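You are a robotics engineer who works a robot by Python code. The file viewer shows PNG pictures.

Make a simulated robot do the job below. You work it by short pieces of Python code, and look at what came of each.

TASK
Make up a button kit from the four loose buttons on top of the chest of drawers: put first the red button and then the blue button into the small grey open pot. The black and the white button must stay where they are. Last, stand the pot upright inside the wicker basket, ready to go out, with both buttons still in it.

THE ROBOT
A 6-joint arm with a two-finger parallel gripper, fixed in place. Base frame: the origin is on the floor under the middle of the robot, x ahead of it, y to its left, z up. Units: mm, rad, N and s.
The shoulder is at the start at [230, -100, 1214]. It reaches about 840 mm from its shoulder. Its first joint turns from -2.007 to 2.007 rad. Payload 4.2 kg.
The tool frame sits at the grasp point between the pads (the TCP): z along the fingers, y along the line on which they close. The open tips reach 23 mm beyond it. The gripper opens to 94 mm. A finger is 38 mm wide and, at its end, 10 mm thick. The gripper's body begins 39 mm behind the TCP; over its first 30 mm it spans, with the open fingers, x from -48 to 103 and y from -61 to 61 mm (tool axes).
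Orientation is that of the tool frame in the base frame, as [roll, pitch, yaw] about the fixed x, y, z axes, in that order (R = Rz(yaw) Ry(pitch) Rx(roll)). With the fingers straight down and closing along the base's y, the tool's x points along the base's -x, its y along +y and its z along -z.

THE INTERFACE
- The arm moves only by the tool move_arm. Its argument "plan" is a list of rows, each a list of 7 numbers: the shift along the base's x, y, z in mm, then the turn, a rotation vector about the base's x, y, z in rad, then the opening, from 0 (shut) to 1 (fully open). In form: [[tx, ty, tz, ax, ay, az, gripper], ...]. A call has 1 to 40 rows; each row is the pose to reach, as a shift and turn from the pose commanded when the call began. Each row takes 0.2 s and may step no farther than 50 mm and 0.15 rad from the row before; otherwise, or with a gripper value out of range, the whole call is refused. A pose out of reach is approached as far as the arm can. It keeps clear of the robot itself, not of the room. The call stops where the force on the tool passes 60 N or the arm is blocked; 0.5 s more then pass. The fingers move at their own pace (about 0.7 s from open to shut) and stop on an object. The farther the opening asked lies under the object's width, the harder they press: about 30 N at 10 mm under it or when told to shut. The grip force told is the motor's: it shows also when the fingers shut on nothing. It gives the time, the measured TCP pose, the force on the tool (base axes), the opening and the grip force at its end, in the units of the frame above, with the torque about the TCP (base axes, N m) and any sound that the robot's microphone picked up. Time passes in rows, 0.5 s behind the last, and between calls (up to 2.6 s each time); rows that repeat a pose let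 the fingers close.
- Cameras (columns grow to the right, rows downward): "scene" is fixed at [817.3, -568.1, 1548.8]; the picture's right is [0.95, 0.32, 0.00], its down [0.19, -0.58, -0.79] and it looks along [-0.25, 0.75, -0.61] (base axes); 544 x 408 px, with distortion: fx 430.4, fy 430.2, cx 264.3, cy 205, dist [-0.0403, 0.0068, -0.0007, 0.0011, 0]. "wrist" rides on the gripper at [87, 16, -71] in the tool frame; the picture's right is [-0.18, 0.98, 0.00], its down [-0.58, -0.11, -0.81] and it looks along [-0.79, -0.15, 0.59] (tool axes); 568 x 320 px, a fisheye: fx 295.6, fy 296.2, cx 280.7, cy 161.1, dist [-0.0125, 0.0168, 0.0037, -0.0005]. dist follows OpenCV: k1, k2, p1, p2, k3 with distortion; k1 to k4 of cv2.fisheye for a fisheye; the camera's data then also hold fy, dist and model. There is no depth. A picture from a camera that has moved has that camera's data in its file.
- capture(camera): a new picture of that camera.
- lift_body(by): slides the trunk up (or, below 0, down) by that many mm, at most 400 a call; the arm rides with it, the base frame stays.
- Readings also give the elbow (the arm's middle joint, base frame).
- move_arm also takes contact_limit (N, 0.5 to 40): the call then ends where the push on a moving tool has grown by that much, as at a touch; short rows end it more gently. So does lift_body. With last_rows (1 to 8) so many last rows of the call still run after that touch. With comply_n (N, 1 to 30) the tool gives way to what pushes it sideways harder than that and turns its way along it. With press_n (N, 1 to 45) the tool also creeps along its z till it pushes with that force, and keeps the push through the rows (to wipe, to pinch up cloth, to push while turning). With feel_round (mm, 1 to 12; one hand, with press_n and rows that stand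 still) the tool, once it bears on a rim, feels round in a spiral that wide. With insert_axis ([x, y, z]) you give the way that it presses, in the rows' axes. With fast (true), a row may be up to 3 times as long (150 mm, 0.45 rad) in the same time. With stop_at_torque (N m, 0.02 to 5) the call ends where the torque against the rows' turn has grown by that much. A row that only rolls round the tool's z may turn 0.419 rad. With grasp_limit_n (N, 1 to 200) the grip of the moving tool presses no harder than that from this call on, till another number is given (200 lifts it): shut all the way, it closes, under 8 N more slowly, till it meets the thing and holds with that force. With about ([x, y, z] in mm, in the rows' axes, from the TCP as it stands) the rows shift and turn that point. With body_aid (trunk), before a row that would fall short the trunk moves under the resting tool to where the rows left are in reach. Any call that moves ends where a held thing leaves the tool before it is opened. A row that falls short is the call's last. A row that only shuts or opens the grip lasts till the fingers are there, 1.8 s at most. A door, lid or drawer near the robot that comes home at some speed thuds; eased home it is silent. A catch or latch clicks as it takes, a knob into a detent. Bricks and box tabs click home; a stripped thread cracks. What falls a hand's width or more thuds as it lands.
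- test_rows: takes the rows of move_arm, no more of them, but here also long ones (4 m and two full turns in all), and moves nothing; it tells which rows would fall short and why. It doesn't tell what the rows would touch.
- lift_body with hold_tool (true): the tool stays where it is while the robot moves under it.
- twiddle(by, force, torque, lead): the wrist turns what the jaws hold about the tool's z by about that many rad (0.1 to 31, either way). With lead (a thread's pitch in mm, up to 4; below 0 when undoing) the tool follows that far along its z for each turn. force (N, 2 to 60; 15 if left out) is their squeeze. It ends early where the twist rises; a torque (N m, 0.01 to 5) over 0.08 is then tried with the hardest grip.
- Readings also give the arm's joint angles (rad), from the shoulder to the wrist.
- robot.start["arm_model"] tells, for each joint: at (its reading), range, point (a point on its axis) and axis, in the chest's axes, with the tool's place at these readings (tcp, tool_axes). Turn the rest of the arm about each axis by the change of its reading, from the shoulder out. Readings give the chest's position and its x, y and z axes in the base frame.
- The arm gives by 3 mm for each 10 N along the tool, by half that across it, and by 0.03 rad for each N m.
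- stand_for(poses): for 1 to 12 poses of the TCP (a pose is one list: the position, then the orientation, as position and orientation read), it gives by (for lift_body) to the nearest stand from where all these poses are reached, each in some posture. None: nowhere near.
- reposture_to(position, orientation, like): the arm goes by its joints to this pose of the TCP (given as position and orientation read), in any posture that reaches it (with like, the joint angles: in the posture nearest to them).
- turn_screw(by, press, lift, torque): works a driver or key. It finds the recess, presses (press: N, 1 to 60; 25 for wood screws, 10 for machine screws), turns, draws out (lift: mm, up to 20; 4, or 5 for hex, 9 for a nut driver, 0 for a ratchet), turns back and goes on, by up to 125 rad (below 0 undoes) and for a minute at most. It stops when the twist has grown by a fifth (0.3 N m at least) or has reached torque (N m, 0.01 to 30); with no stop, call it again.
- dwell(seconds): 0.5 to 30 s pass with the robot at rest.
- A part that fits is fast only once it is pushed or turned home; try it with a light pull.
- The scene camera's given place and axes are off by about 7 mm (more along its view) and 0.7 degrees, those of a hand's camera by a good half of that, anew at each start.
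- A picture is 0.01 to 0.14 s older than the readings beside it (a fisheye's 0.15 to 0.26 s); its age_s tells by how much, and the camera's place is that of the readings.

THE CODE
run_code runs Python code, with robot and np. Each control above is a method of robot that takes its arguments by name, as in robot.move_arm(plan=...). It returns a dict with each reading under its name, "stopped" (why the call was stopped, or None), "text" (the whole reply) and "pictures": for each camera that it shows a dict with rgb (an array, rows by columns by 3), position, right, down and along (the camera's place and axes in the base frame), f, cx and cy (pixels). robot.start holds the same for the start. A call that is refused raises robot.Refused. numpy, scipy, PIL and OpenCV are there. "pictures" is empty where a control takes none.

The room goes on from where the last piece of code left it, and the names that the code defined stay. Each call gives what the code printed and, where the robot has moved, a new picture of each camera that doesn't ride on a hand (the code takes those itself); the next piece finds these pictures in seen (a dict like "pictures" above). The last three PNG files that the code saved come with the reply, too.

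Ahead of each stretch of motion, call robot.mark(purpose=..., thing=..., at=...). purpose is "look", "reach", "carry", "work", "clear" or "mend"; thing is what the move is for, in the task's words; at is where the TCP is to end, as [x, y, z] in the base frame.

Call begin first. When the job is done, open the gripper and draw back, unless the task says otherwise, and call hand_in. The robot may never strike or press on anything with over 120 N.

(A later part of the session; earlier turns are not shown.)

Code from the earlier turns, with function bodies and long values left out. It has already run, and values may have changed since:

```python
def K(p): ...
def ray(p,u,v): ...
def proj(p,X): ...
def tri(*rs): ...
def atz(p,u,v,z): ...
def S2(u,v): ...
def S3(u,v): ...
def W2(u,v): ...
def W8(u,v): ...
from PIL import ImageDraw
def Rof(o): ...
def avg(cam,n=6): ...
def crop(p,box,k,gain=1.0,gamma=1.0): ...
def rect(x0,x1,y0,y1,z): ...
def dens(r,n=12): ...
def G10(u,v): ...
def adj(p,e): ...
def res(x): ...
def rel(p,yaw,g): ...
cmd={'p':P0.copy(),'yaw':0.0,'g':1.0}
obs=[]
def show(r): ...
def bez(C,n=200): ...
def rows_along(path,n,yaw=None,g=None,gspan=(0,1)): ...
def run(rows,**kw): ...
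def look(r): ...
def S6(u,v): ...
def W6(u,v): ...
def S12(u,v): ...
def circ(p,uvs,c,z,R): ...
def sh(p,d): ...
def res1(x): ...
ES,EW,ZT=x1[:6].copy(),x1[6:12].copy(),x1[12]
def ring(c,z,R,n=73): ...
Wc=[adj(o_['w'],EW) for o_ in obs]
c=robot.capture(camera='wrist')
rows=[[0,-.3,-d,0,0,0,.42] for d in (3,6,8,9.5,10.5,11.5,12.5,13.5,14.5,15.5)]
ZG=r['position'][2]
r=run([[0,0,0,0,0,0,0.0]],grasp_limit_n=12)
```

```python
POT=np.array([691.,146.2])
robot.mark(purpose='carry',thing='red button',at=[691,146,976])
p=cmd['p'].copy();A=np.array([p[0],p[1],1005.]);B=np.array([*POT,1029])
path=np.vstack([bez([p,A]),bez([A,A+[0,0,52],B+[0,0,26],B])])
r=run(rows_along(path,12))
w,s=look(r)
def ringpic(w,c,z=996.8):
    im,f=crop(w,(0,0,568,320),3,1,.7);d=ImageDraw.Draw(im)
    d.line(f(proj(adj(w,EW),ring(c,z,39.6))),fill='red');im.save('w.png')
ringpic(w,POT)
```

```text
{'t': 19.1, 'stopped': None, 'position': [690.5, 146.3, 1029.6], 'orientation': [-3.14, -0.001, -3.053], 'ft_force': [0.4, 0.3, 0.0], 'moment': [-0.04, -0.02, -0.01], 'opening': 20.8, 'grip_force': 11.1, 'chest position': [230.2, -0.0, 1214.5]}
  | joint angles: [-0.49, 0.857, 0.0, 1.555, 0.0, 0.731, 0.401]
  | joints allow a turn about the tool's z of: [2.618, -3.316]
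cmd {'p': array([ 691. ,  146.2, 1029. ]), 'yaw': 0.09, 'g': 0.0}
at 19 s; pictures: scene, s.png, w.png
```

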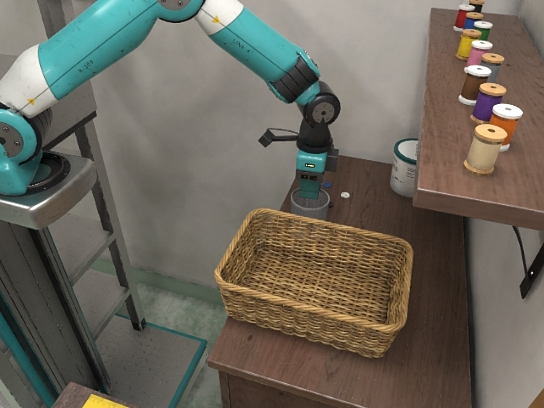

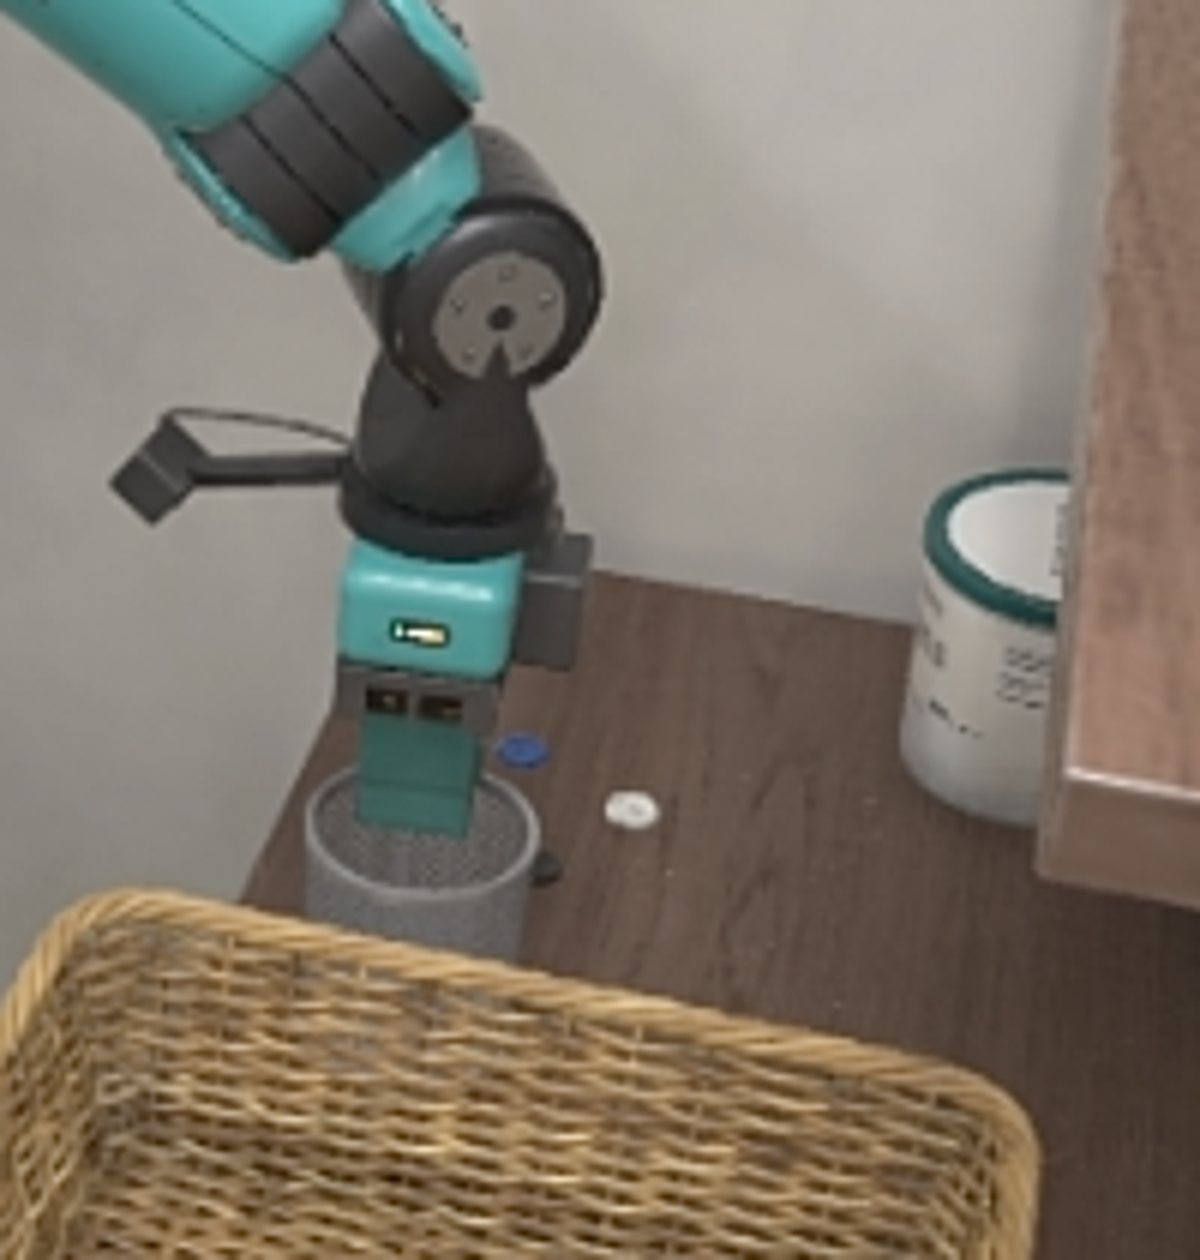

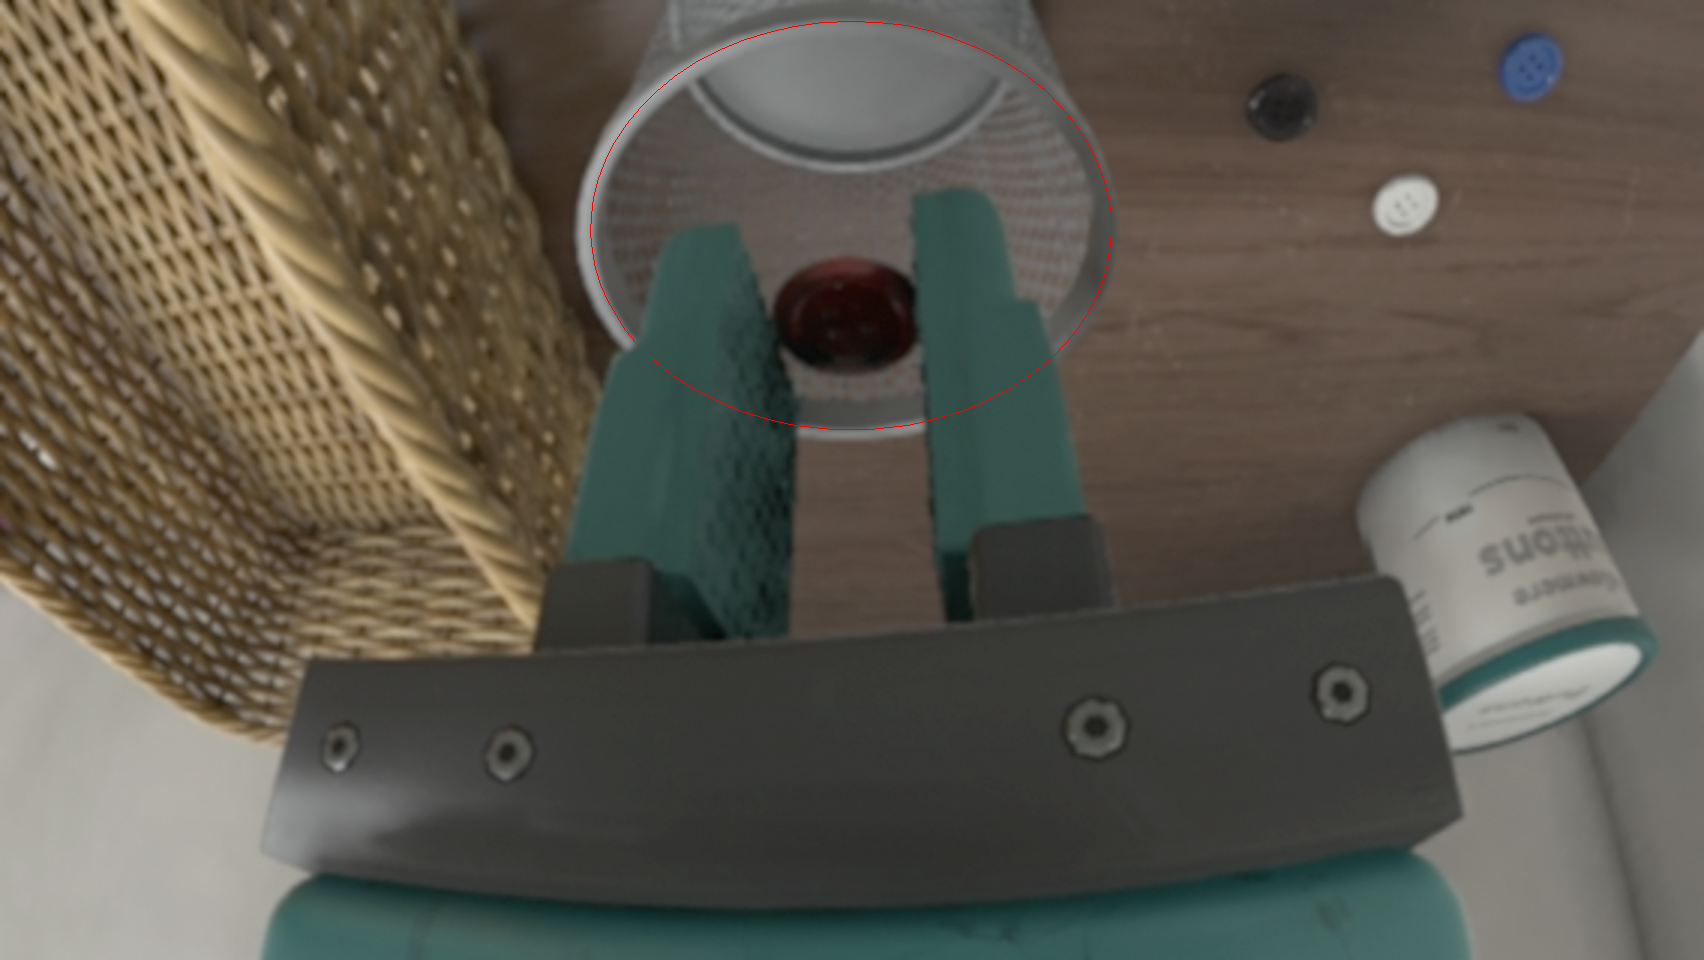

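```python
wb=adj(w,EW);print('blue',tri(ray(wb,*S3(1531,67)),ray(Wc[3],*S3(1628,160))),atz(wb,*S3(1531,67),902),'white',atz(wb,*S3(1406,205),902),'black',atz(wb,*S3(1282,107),902))
r=run(rows_along(bez([cmd['p'],[691.3,146,976]]),5))
assert r['stopped'] is None and abs(r['ft_force'][2])<4
robot.mark(purpose='clear',thing='red button',at=[691,146,1025])
r=run([[0,0,0,0,0,0,.29]])
w,s=look(r)
```

```text
blue (array([698.4, 339.7, 898.4]), [0.2, 0.2]) [696.9 336.3 902. ] white [749.  309.1 902. ] black [718.2 258.3 902. ]
{'t': 20.6, 'stopped': None, 'position': [691.3, 146.0, 977.8], 'orientation': [-3.141, 0.001, -3.053], 'ft_force': [-1.0, 0.6, -0.1], 'moment': [-0.03, 0.0, 0.04], 'opening': 20.8, 'grip_force': 11.6, 'chest position': [230.2, -0.0, 1214.5]}
  | joint angles: [-0.489, 0.967, 0.0, 1.538, 0.0, 0.637, 0.4]
  | joints allow a turn about the tool's z of: [2.618, -3.316]
cmd {'p': array([691.3, 146. , 976. ]), 'yaw': 0.09, 'g': 0.0}
{'t': 21.1, 'stopped': None, 'position': [691.3, 146.0, 977.7], 'orientation': [-3.141, -0.001, -3.053], 'ft_force': [-0.7, 0.8, -0.5], 'moment': [-0.01, -0.01, -0.03], 'opening': 26.6, 'grip_force': 0.1, 'chest position': [230.2, -0.0, 1214.5]}
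  | mean force: [-0.18, 0.45, -0.15]
  | joint angles: [-0.489, 0.967, 0.0, 1.538, 0.0, 0.637, 0.4]
  | joints allow a turn about the tool's z of: [2.618, -3.316]
cmd {'p': array([691.3, 146. , 976. ]), 'yaw': 0.09, 'g': 0.29}
at 21 s; pictures: scene, w.png, s.png
```

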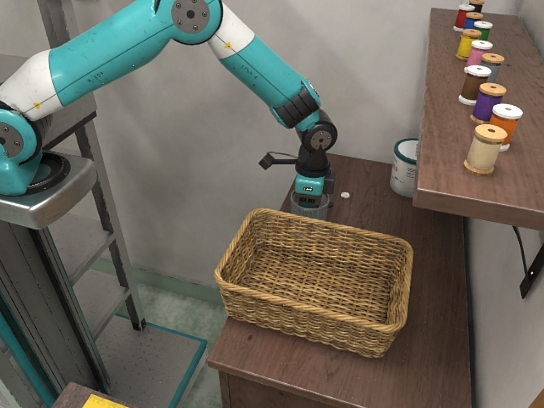

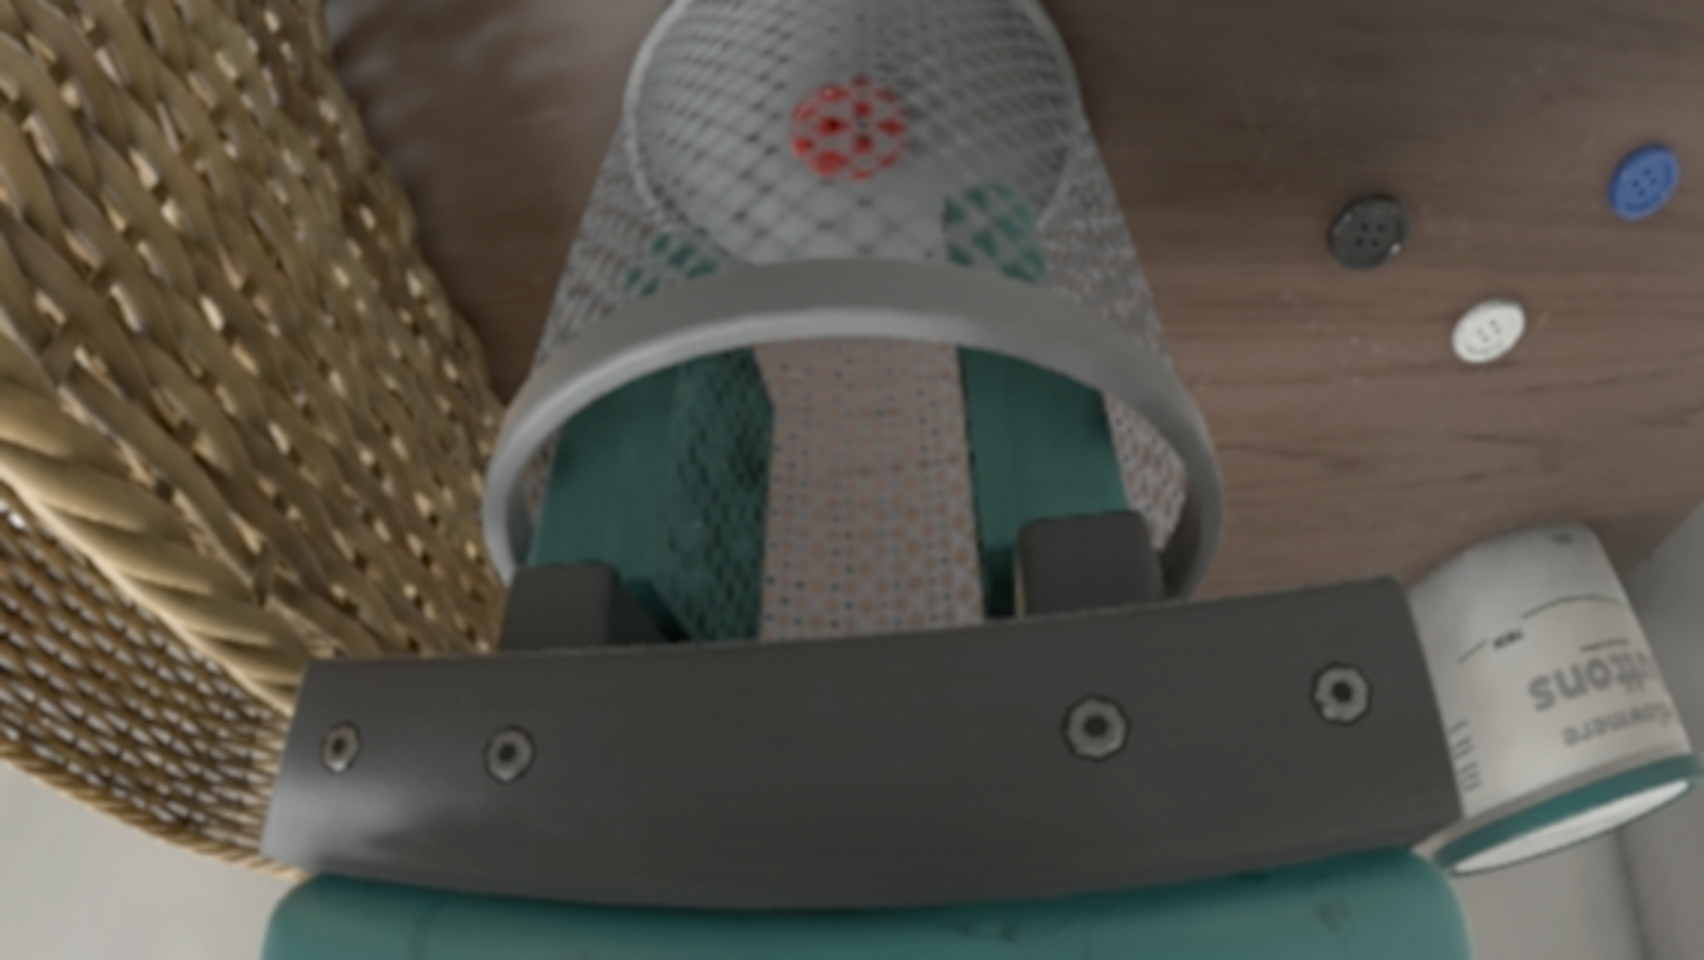

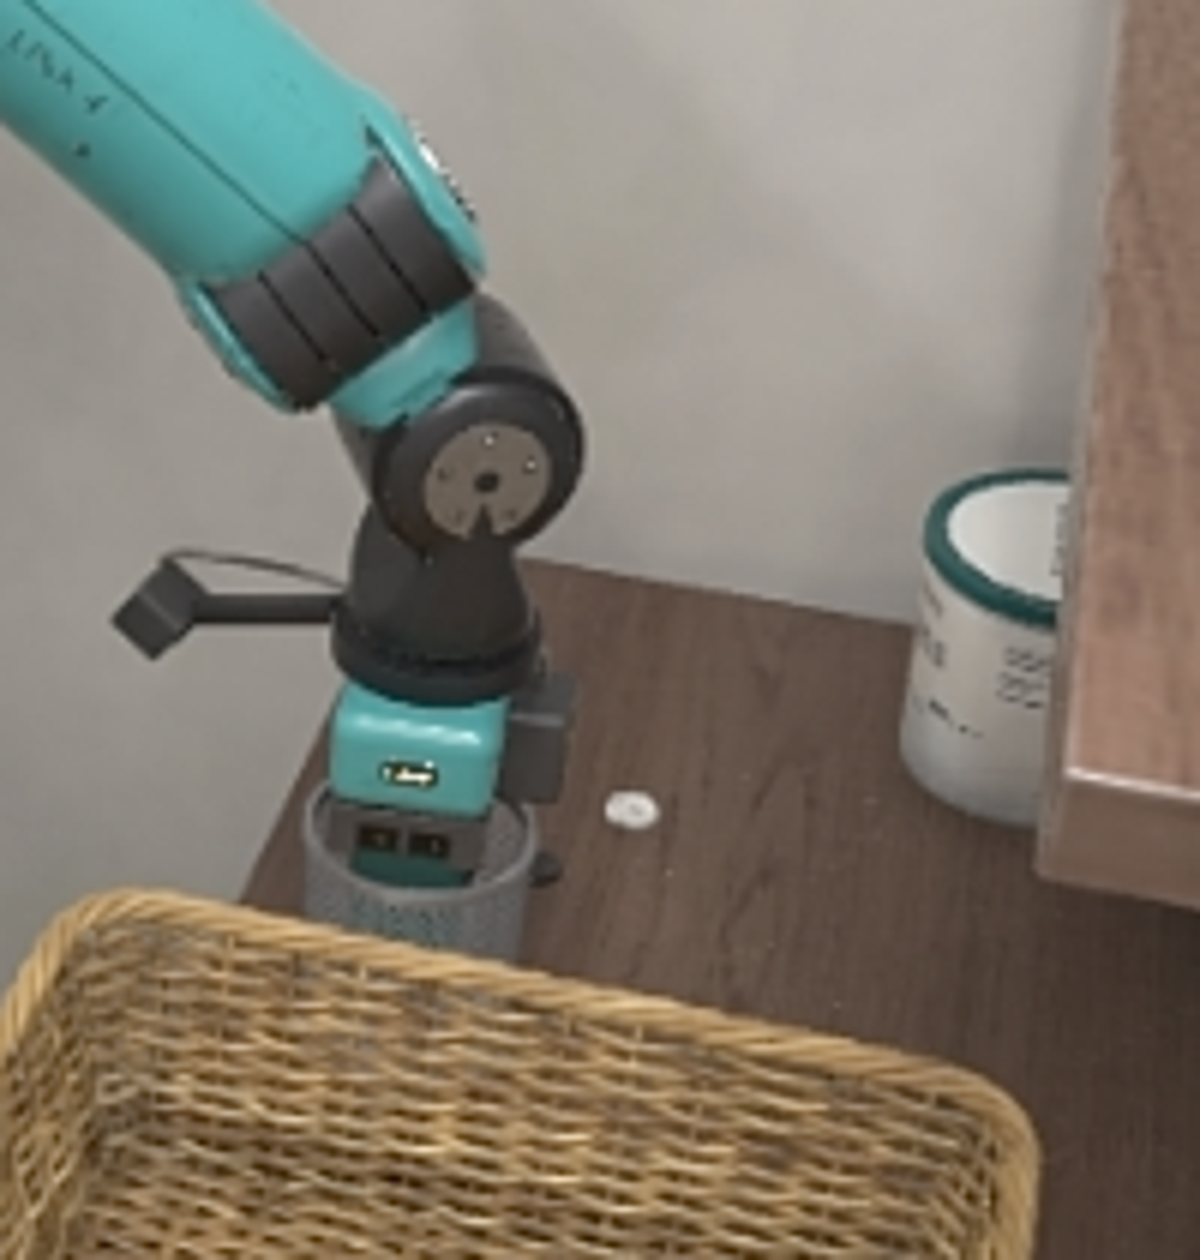

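```python
robot.mark(purpose='reach',thing='blue button',at=[697,336.5,922])
p=cmd['p'].copy();A=np.array([p[0],p[1],1024.]);T=np.array([697,336.5,932.]);B=T+[0,0,12]
path=np.vstack([bez([p,A]),bez([A,A+[0,0,36],A+[3,120,36],B+[0,0,80],B]),bez([B,T])])
rows=rows_along(path,14,g=.42,gspan=(.3,.6));print(np.array(rows)[:,[0,1,2,6]]+[*p,0])
t=robot.test_rows(plan=rows)['text'];print(t);assert 'every row' in t
r=run(rows)
w,s=look(r)
```

```text
[[ 691.3  146.   980.     0.3]
 [ 691.3  146.   991.7    0.3]
 [ 691.3  146.  1010.5    0.3]
 [ 691.4  150.5 1034.3    0.3]
 [ 692.1  177.6 1045.9    0.3]
 [ 693.1  210.9 1047.7    0.3]
 [ 694.1  245.7 1042.7    0.4]
 [ 695.1  278.9 1031.2    0.4]
 [ 696.   306.8 1013.     0.4]
 [ 696.6  325.5  989.7    0.4]
 [ 696.9  334.2  966.3    0.4]
 [ 697.   336.4  947.7    0.4]
 [ 697.   336.5  936.     0.4]
 [ 697.   336.5  932.     0.4]]
every row is in reach
{'t': 24.3, 'stopped': None, 'position': [698.0, 335.1, 931.0], 'orientation': [-3.14, 0.001, -3.054], 'ft_force': [-0.5, 0.3, -0.7], 'moment': [-0.02, -0.01, -0.02], 'opening': 39.7, 'grip_force': 0.1, 'chest position': [230.1, -0.0, 1214.5]}
  | joint angles: [-0.75, 1.419, 0.0, 0.67, 0.003, 1.054, 0.66]
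  | joints allow a turn about the tool's z of: [2.269, -3.665]
cmd {'p': array([697. , 336.5, 932. ]), 'yaw': 0.09, 'g': 0.42}
at 24 s; pictures: scene, w.png, s.png
```

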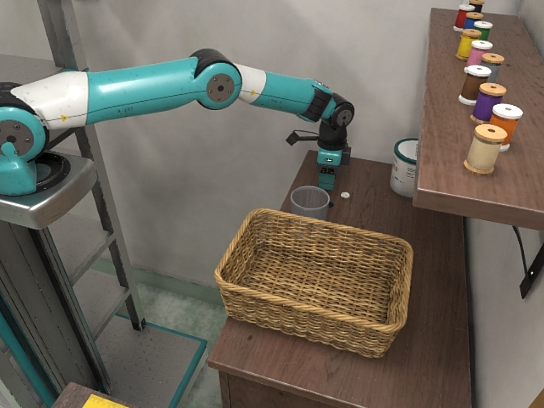

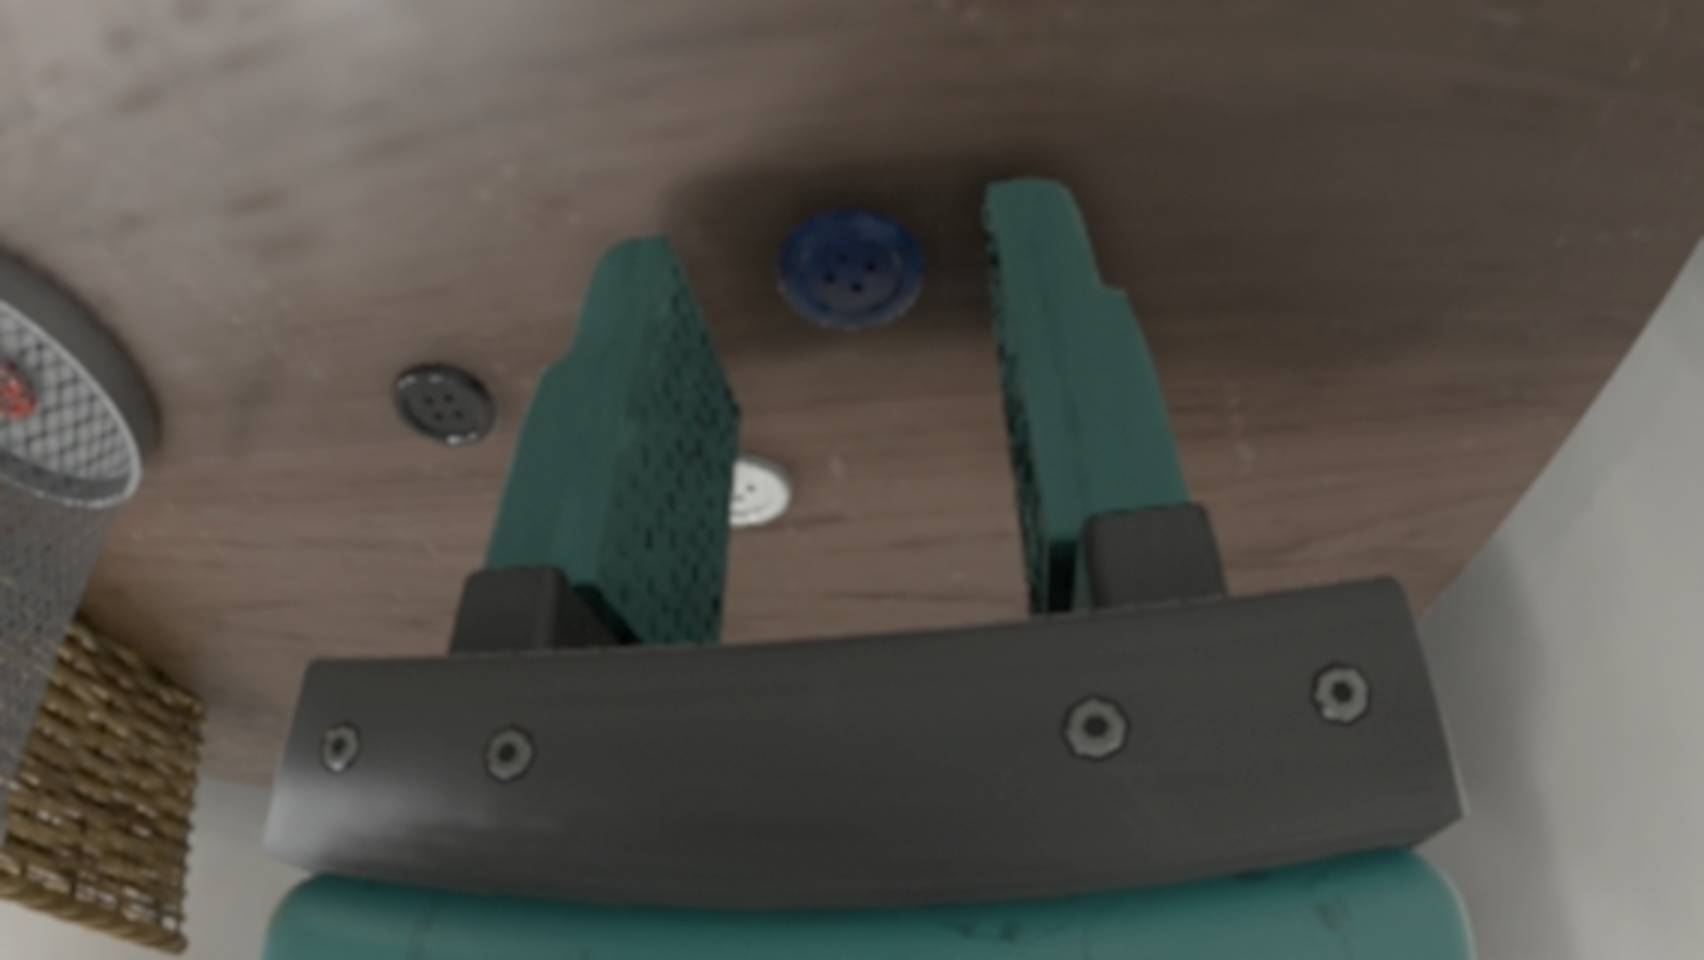

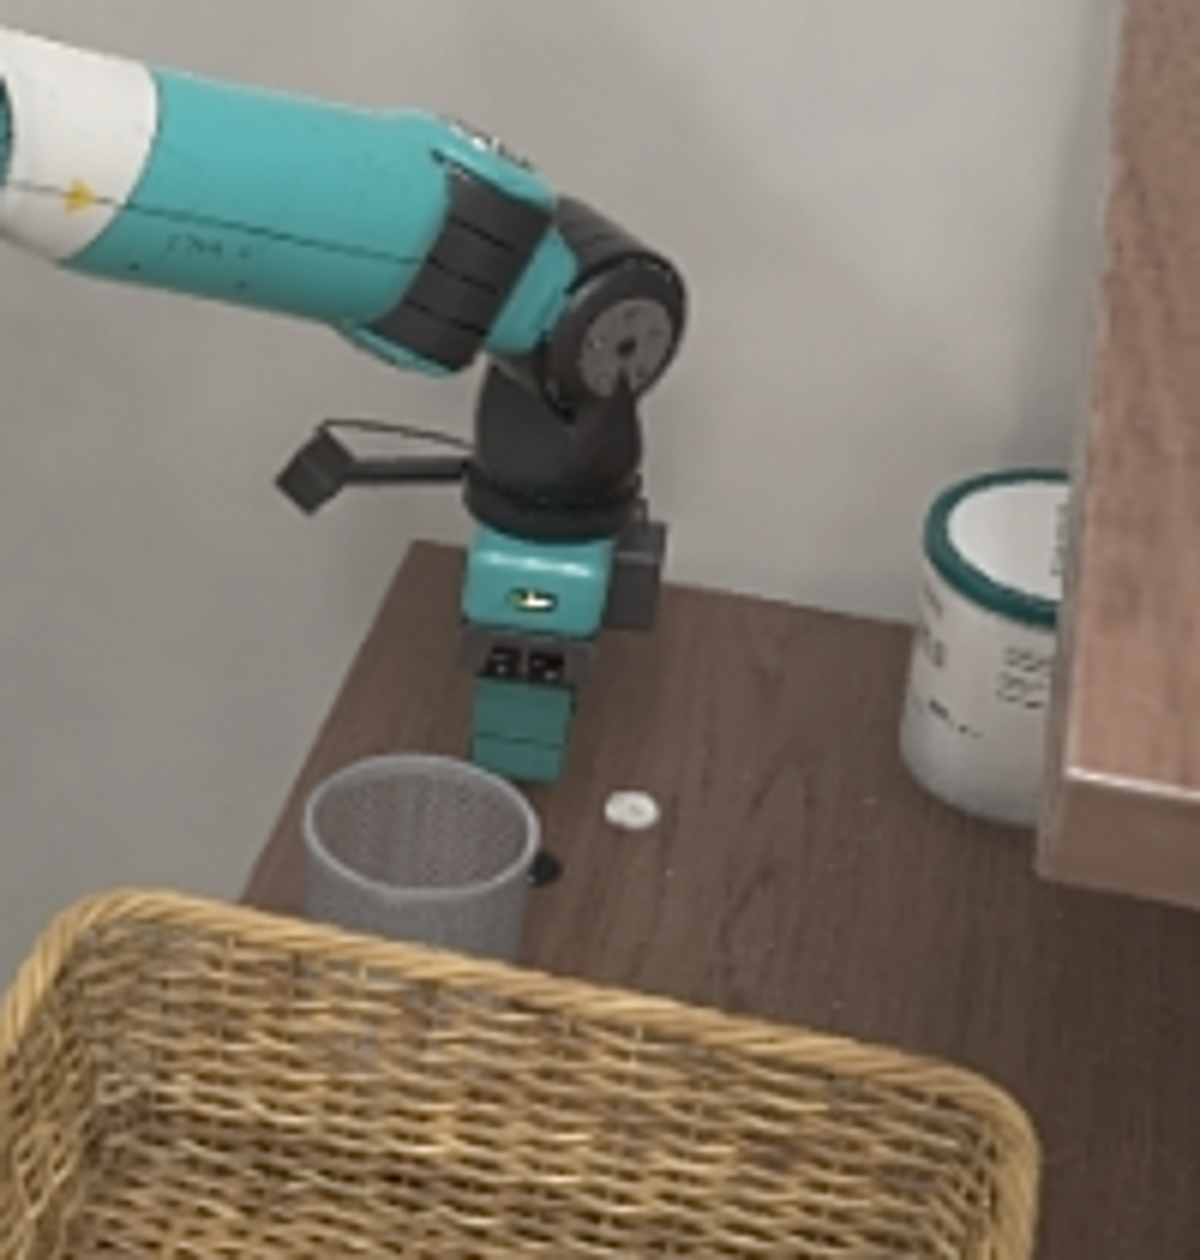

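```python
print(atz(adj(w,EW),*S3(850,272),902))
rows=[[-min(d,6)/6*1.0,-min(d,6)/6*.8,-d,0,0,0,.42] for d in (3,6,7.5,8.7,9.7,10.7,11.7,12.7,13.7)]
r=run(rows,contact_limit=3)
if r['stopped'] and abs(r['position'][2]-ZG)<2:
    r=run([[0,0,0,0,0,0,0.0]],grasp_limit_n=12)
w,s=look(r)
```

```text
[695.6 336.2 902. ]
{'t': 26.5, 'stopped': "stopped in row 8: the force on the tool changed by as much as was asked; the commanded pose now lies on the row's line, as far along as the tool got", 'position': [697.3, 335.9, 924.0], 'orientation': [-3.14, 0.001, -3.054], 'ft_force': [-0.2, -0.8, 1.0], 'moment': [0.02, 0.0, 0.01], 'opening': 39.5, 'grip_force': 0.0, 'chest position': [230.2, -0.0, 1214.4]}
  | joint angles: [-0.75, 1.438, 0.0, 0.656, 0.002, 1.047, 0.661]
  | joints allow a turn about the tool's z of: [2.269, -3.665]
  | stopped in row 8: the force on the tool changed by as much as was asked; the commanded pose now lies on the row's line, as far along as the tool got
cmd {'p': array([697.3, 335.9, 924. ]), 'yaw': 0.09, 'g': 0.42}
{'t': 27.8, 'stopped': None, 'position': [697.4, 336.1, 924.0], 'orientation': [-3.141, 0.001, -3.053], 'ft_force': [0.4, -0.5, -0.1], 'moment': [0.04, -0.02, -0.02], 'opening': 21.1, 'grip_force': 10.9, 'chest position': [230.2, -0.0, 1214.5]}
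  | mean force: [-0.15, 0.0, 0.45]
  | joint angles: [-0.75, 1.44, 0.0, 0.654, 0.0, 1.049, 0.661]
  | joints allow a turn about the tool's z of: [2.269, -3.665]
cmd {'p': array([697.3, 335.9, 924. ]), 'yaw': 0.09, 'g': 0.0}
at 28 s; pictures: scene, w.png, s.png
```

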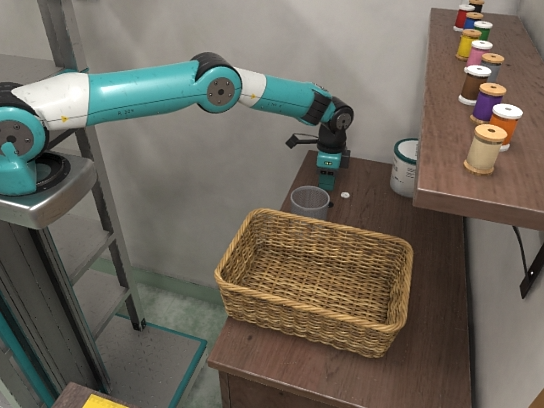

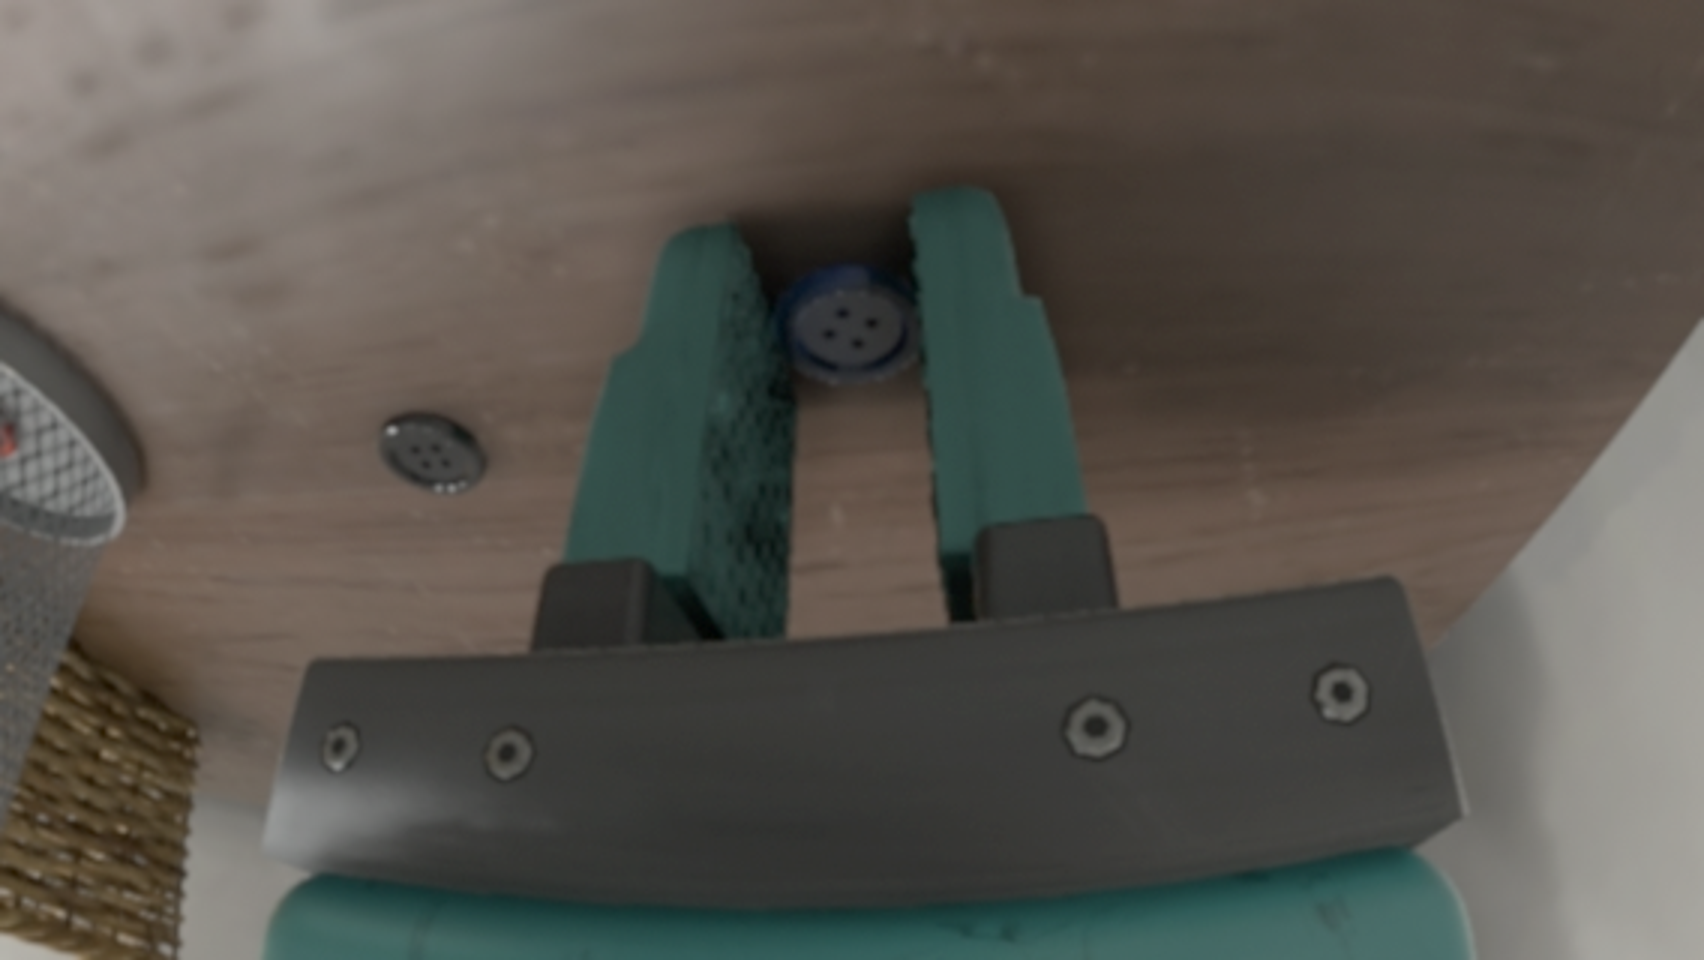

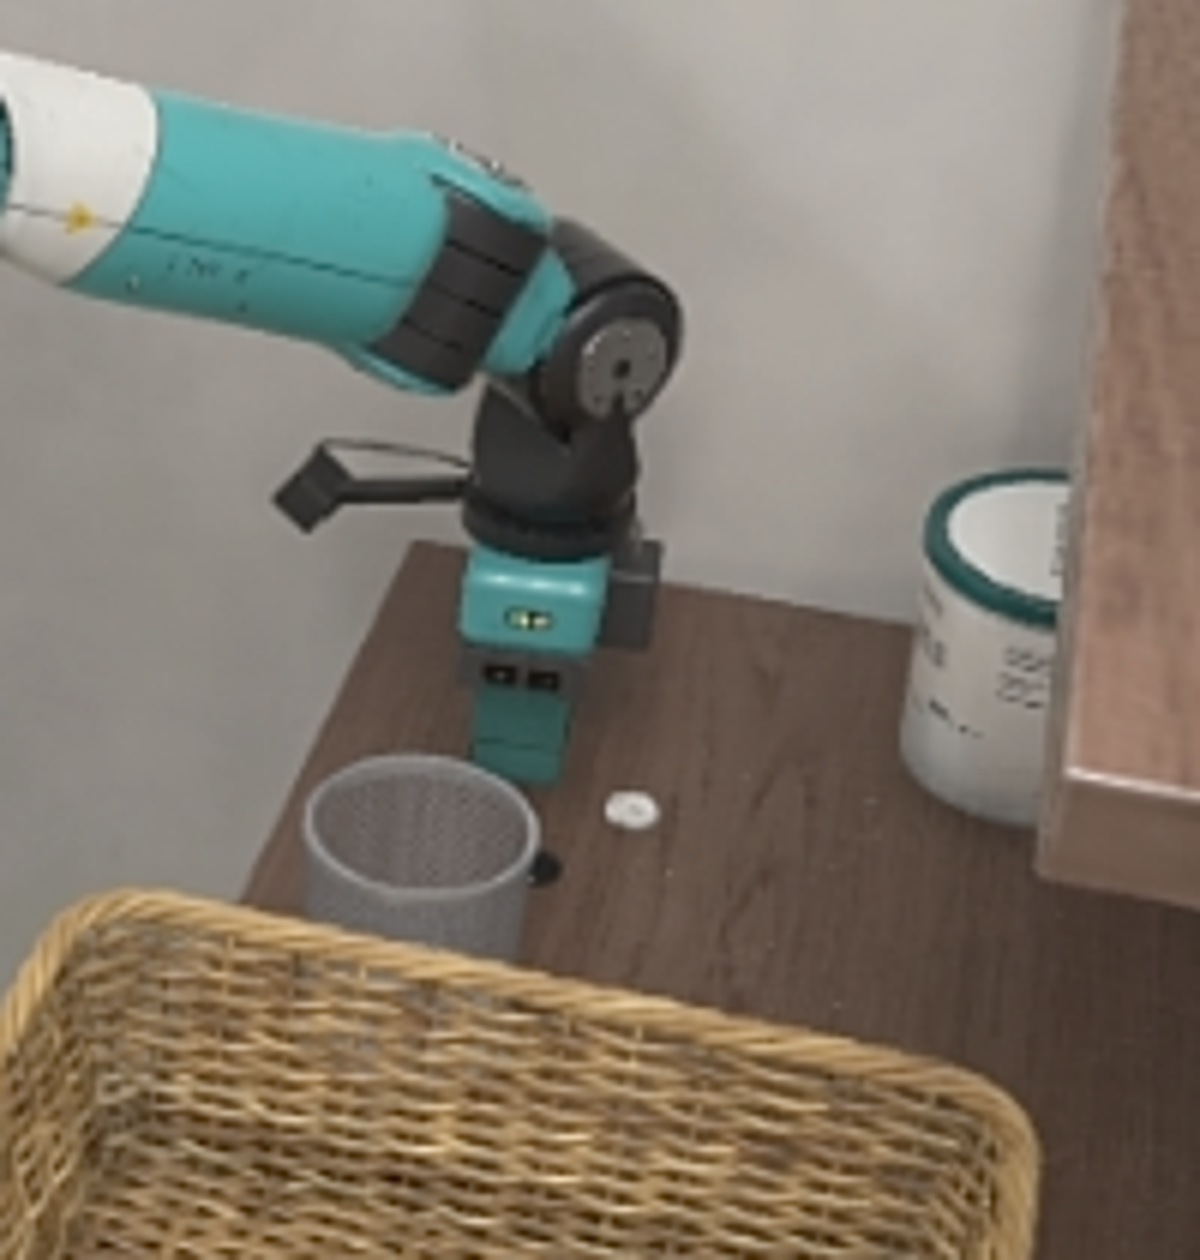

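```python
cmd['p']=np.array([696.6,335.8,922.6])
robot.mark(purpose='carry',thing='blue button',at=[691,146,977])
p=cmd['p'].copy();A=np.array([691.0,146.2,1029.]);B=p+[0,0,12]
path=np.vstack([bez([p,B]),bez([B,B+[0,0,90],A+[3,120,32],A+[0,0,32],A])])
r=run(rows_along(path,13))
w,s=look(r);ringpic(w,POT)
```

```text
{'t': 30.8, 'stopped': None, 'position': [690.4, 145.0, 1029.4], 'orientation': [-3.141, 0.001, -3.053], 'ft_force': [-0.6, 0.3, 0.2], 'moment': [0.02, -0.02, 0.02], 'opening': 21.1, 'grip_force': 10.6, 'chest position': [230.2, -0.0, 1214.5]}
  | joint angles: [-0.49, 0.859, 0.0, 1.557, 0.0, 0.726, 0.401]
  | joints allow a turn about the tool's z of: [2.618, -3.316]
cmd {'p': array([ 691. ,  146.2, 1029. ]), 'yaw': 0.09, 'g': 0.0}
at 31 s; pictures: scene, s.png, w.png
```

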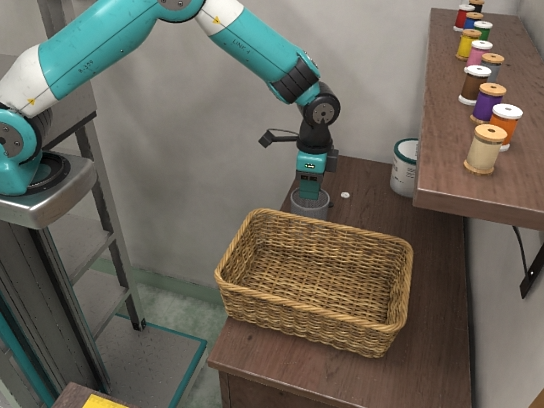

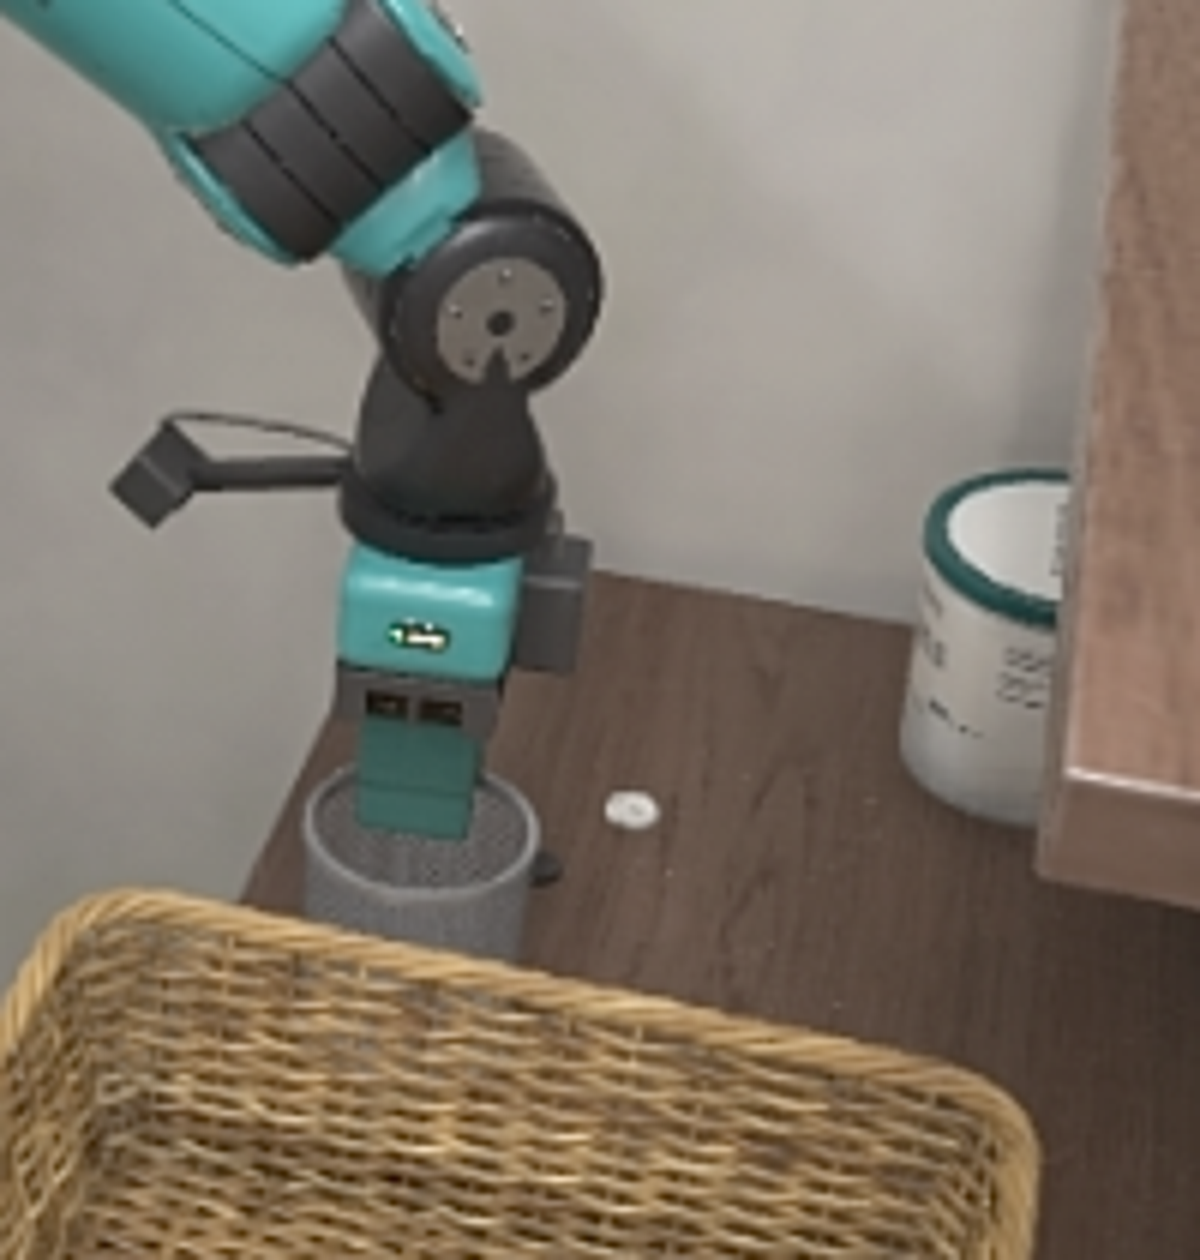

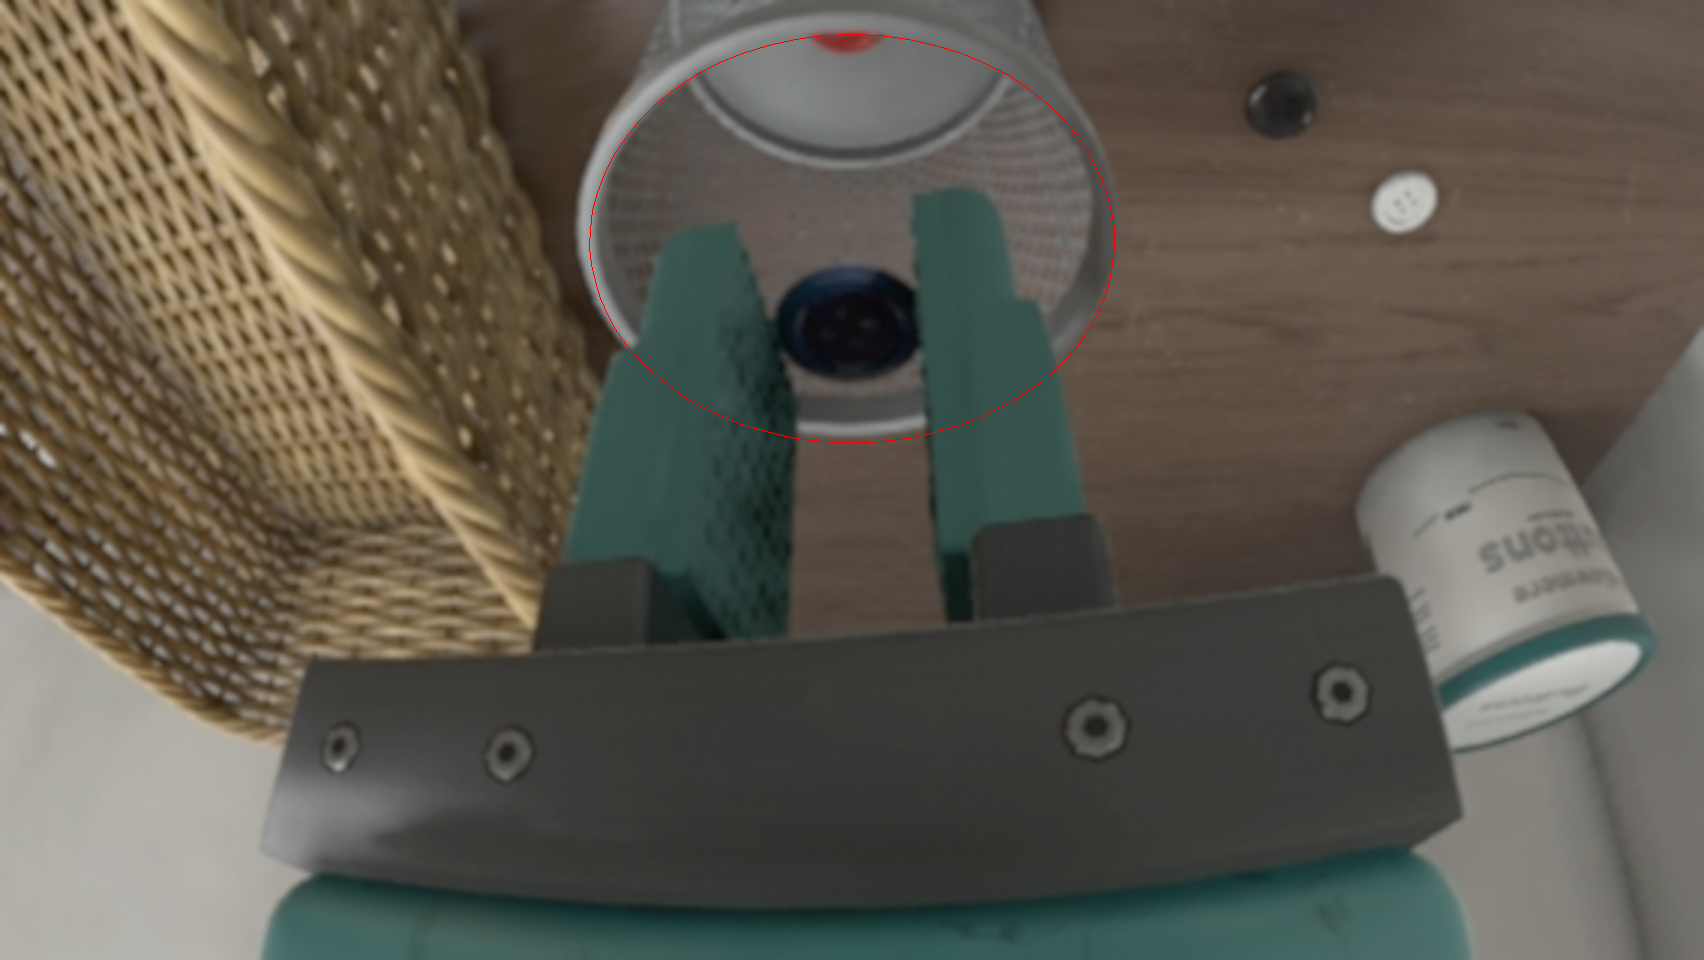

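```python
r=run(rows_along(bez([cmd['p'],[690.2,146.2,978]]),6))
assert r['stopped'] is None and abs(r['ft_force'][2])<4
robot.mark(purpose='clear',thing='blue button',at=[690,146,1030])
r=run([[0,0,0,0,0,0,.28]])
w,s=look(r)
```

```text
{'t': 32.3, 'stopped': None, 'position': [691.1, 145.9, 978.3], 'orientation': [-3.141, 0.001, -3.053], 'ft_force': [1.0, 0.8, -0.2], 'moment': [-0.02, 0.01, 0.01], 'opening': 21.1, 'grip_force': 10.3, 'chest position': [230.1, -0.0, 1214.5]}
  | joint angles: [-0.49, 0.963, 0.0, 1.539, 0.0, 0.639, 0.401]
  | joints allow a turn about the tool's z of: [2.618, -3.316]
cmd {'p': array([690.2, 146.2, 978. ]), 'yaw': 0.09, 'g': 0.0}
{'t': 33.1, 'stopped': None, 'position': [691.3, 146.0, 978.1], 'orientation': [-3.141, 0.001, -3.053], 'ft_force': [0.2, 0.4, -0.3], 'moment': [0.01, 0.02, 0.01], 'opening': 26.0, 'grip_force': 0.2, 'chest position': [230.2, -0.0, 1214.5]}
  | mean force: [-0.01, 0.11, 0.12]
  | joint angles: [-0.489, 0.965, 0.0, 1.538, 0.0, 0.639, 0.401]
  | joints allow a turn about the tool's z of: [2.618, -3.316]
cmd {'p': array([690.2, 146.2, 978. ]), 'yaw': 0.09, 'g': 0.28}
at 33 s; pictures: scene, w.png, s.png
```

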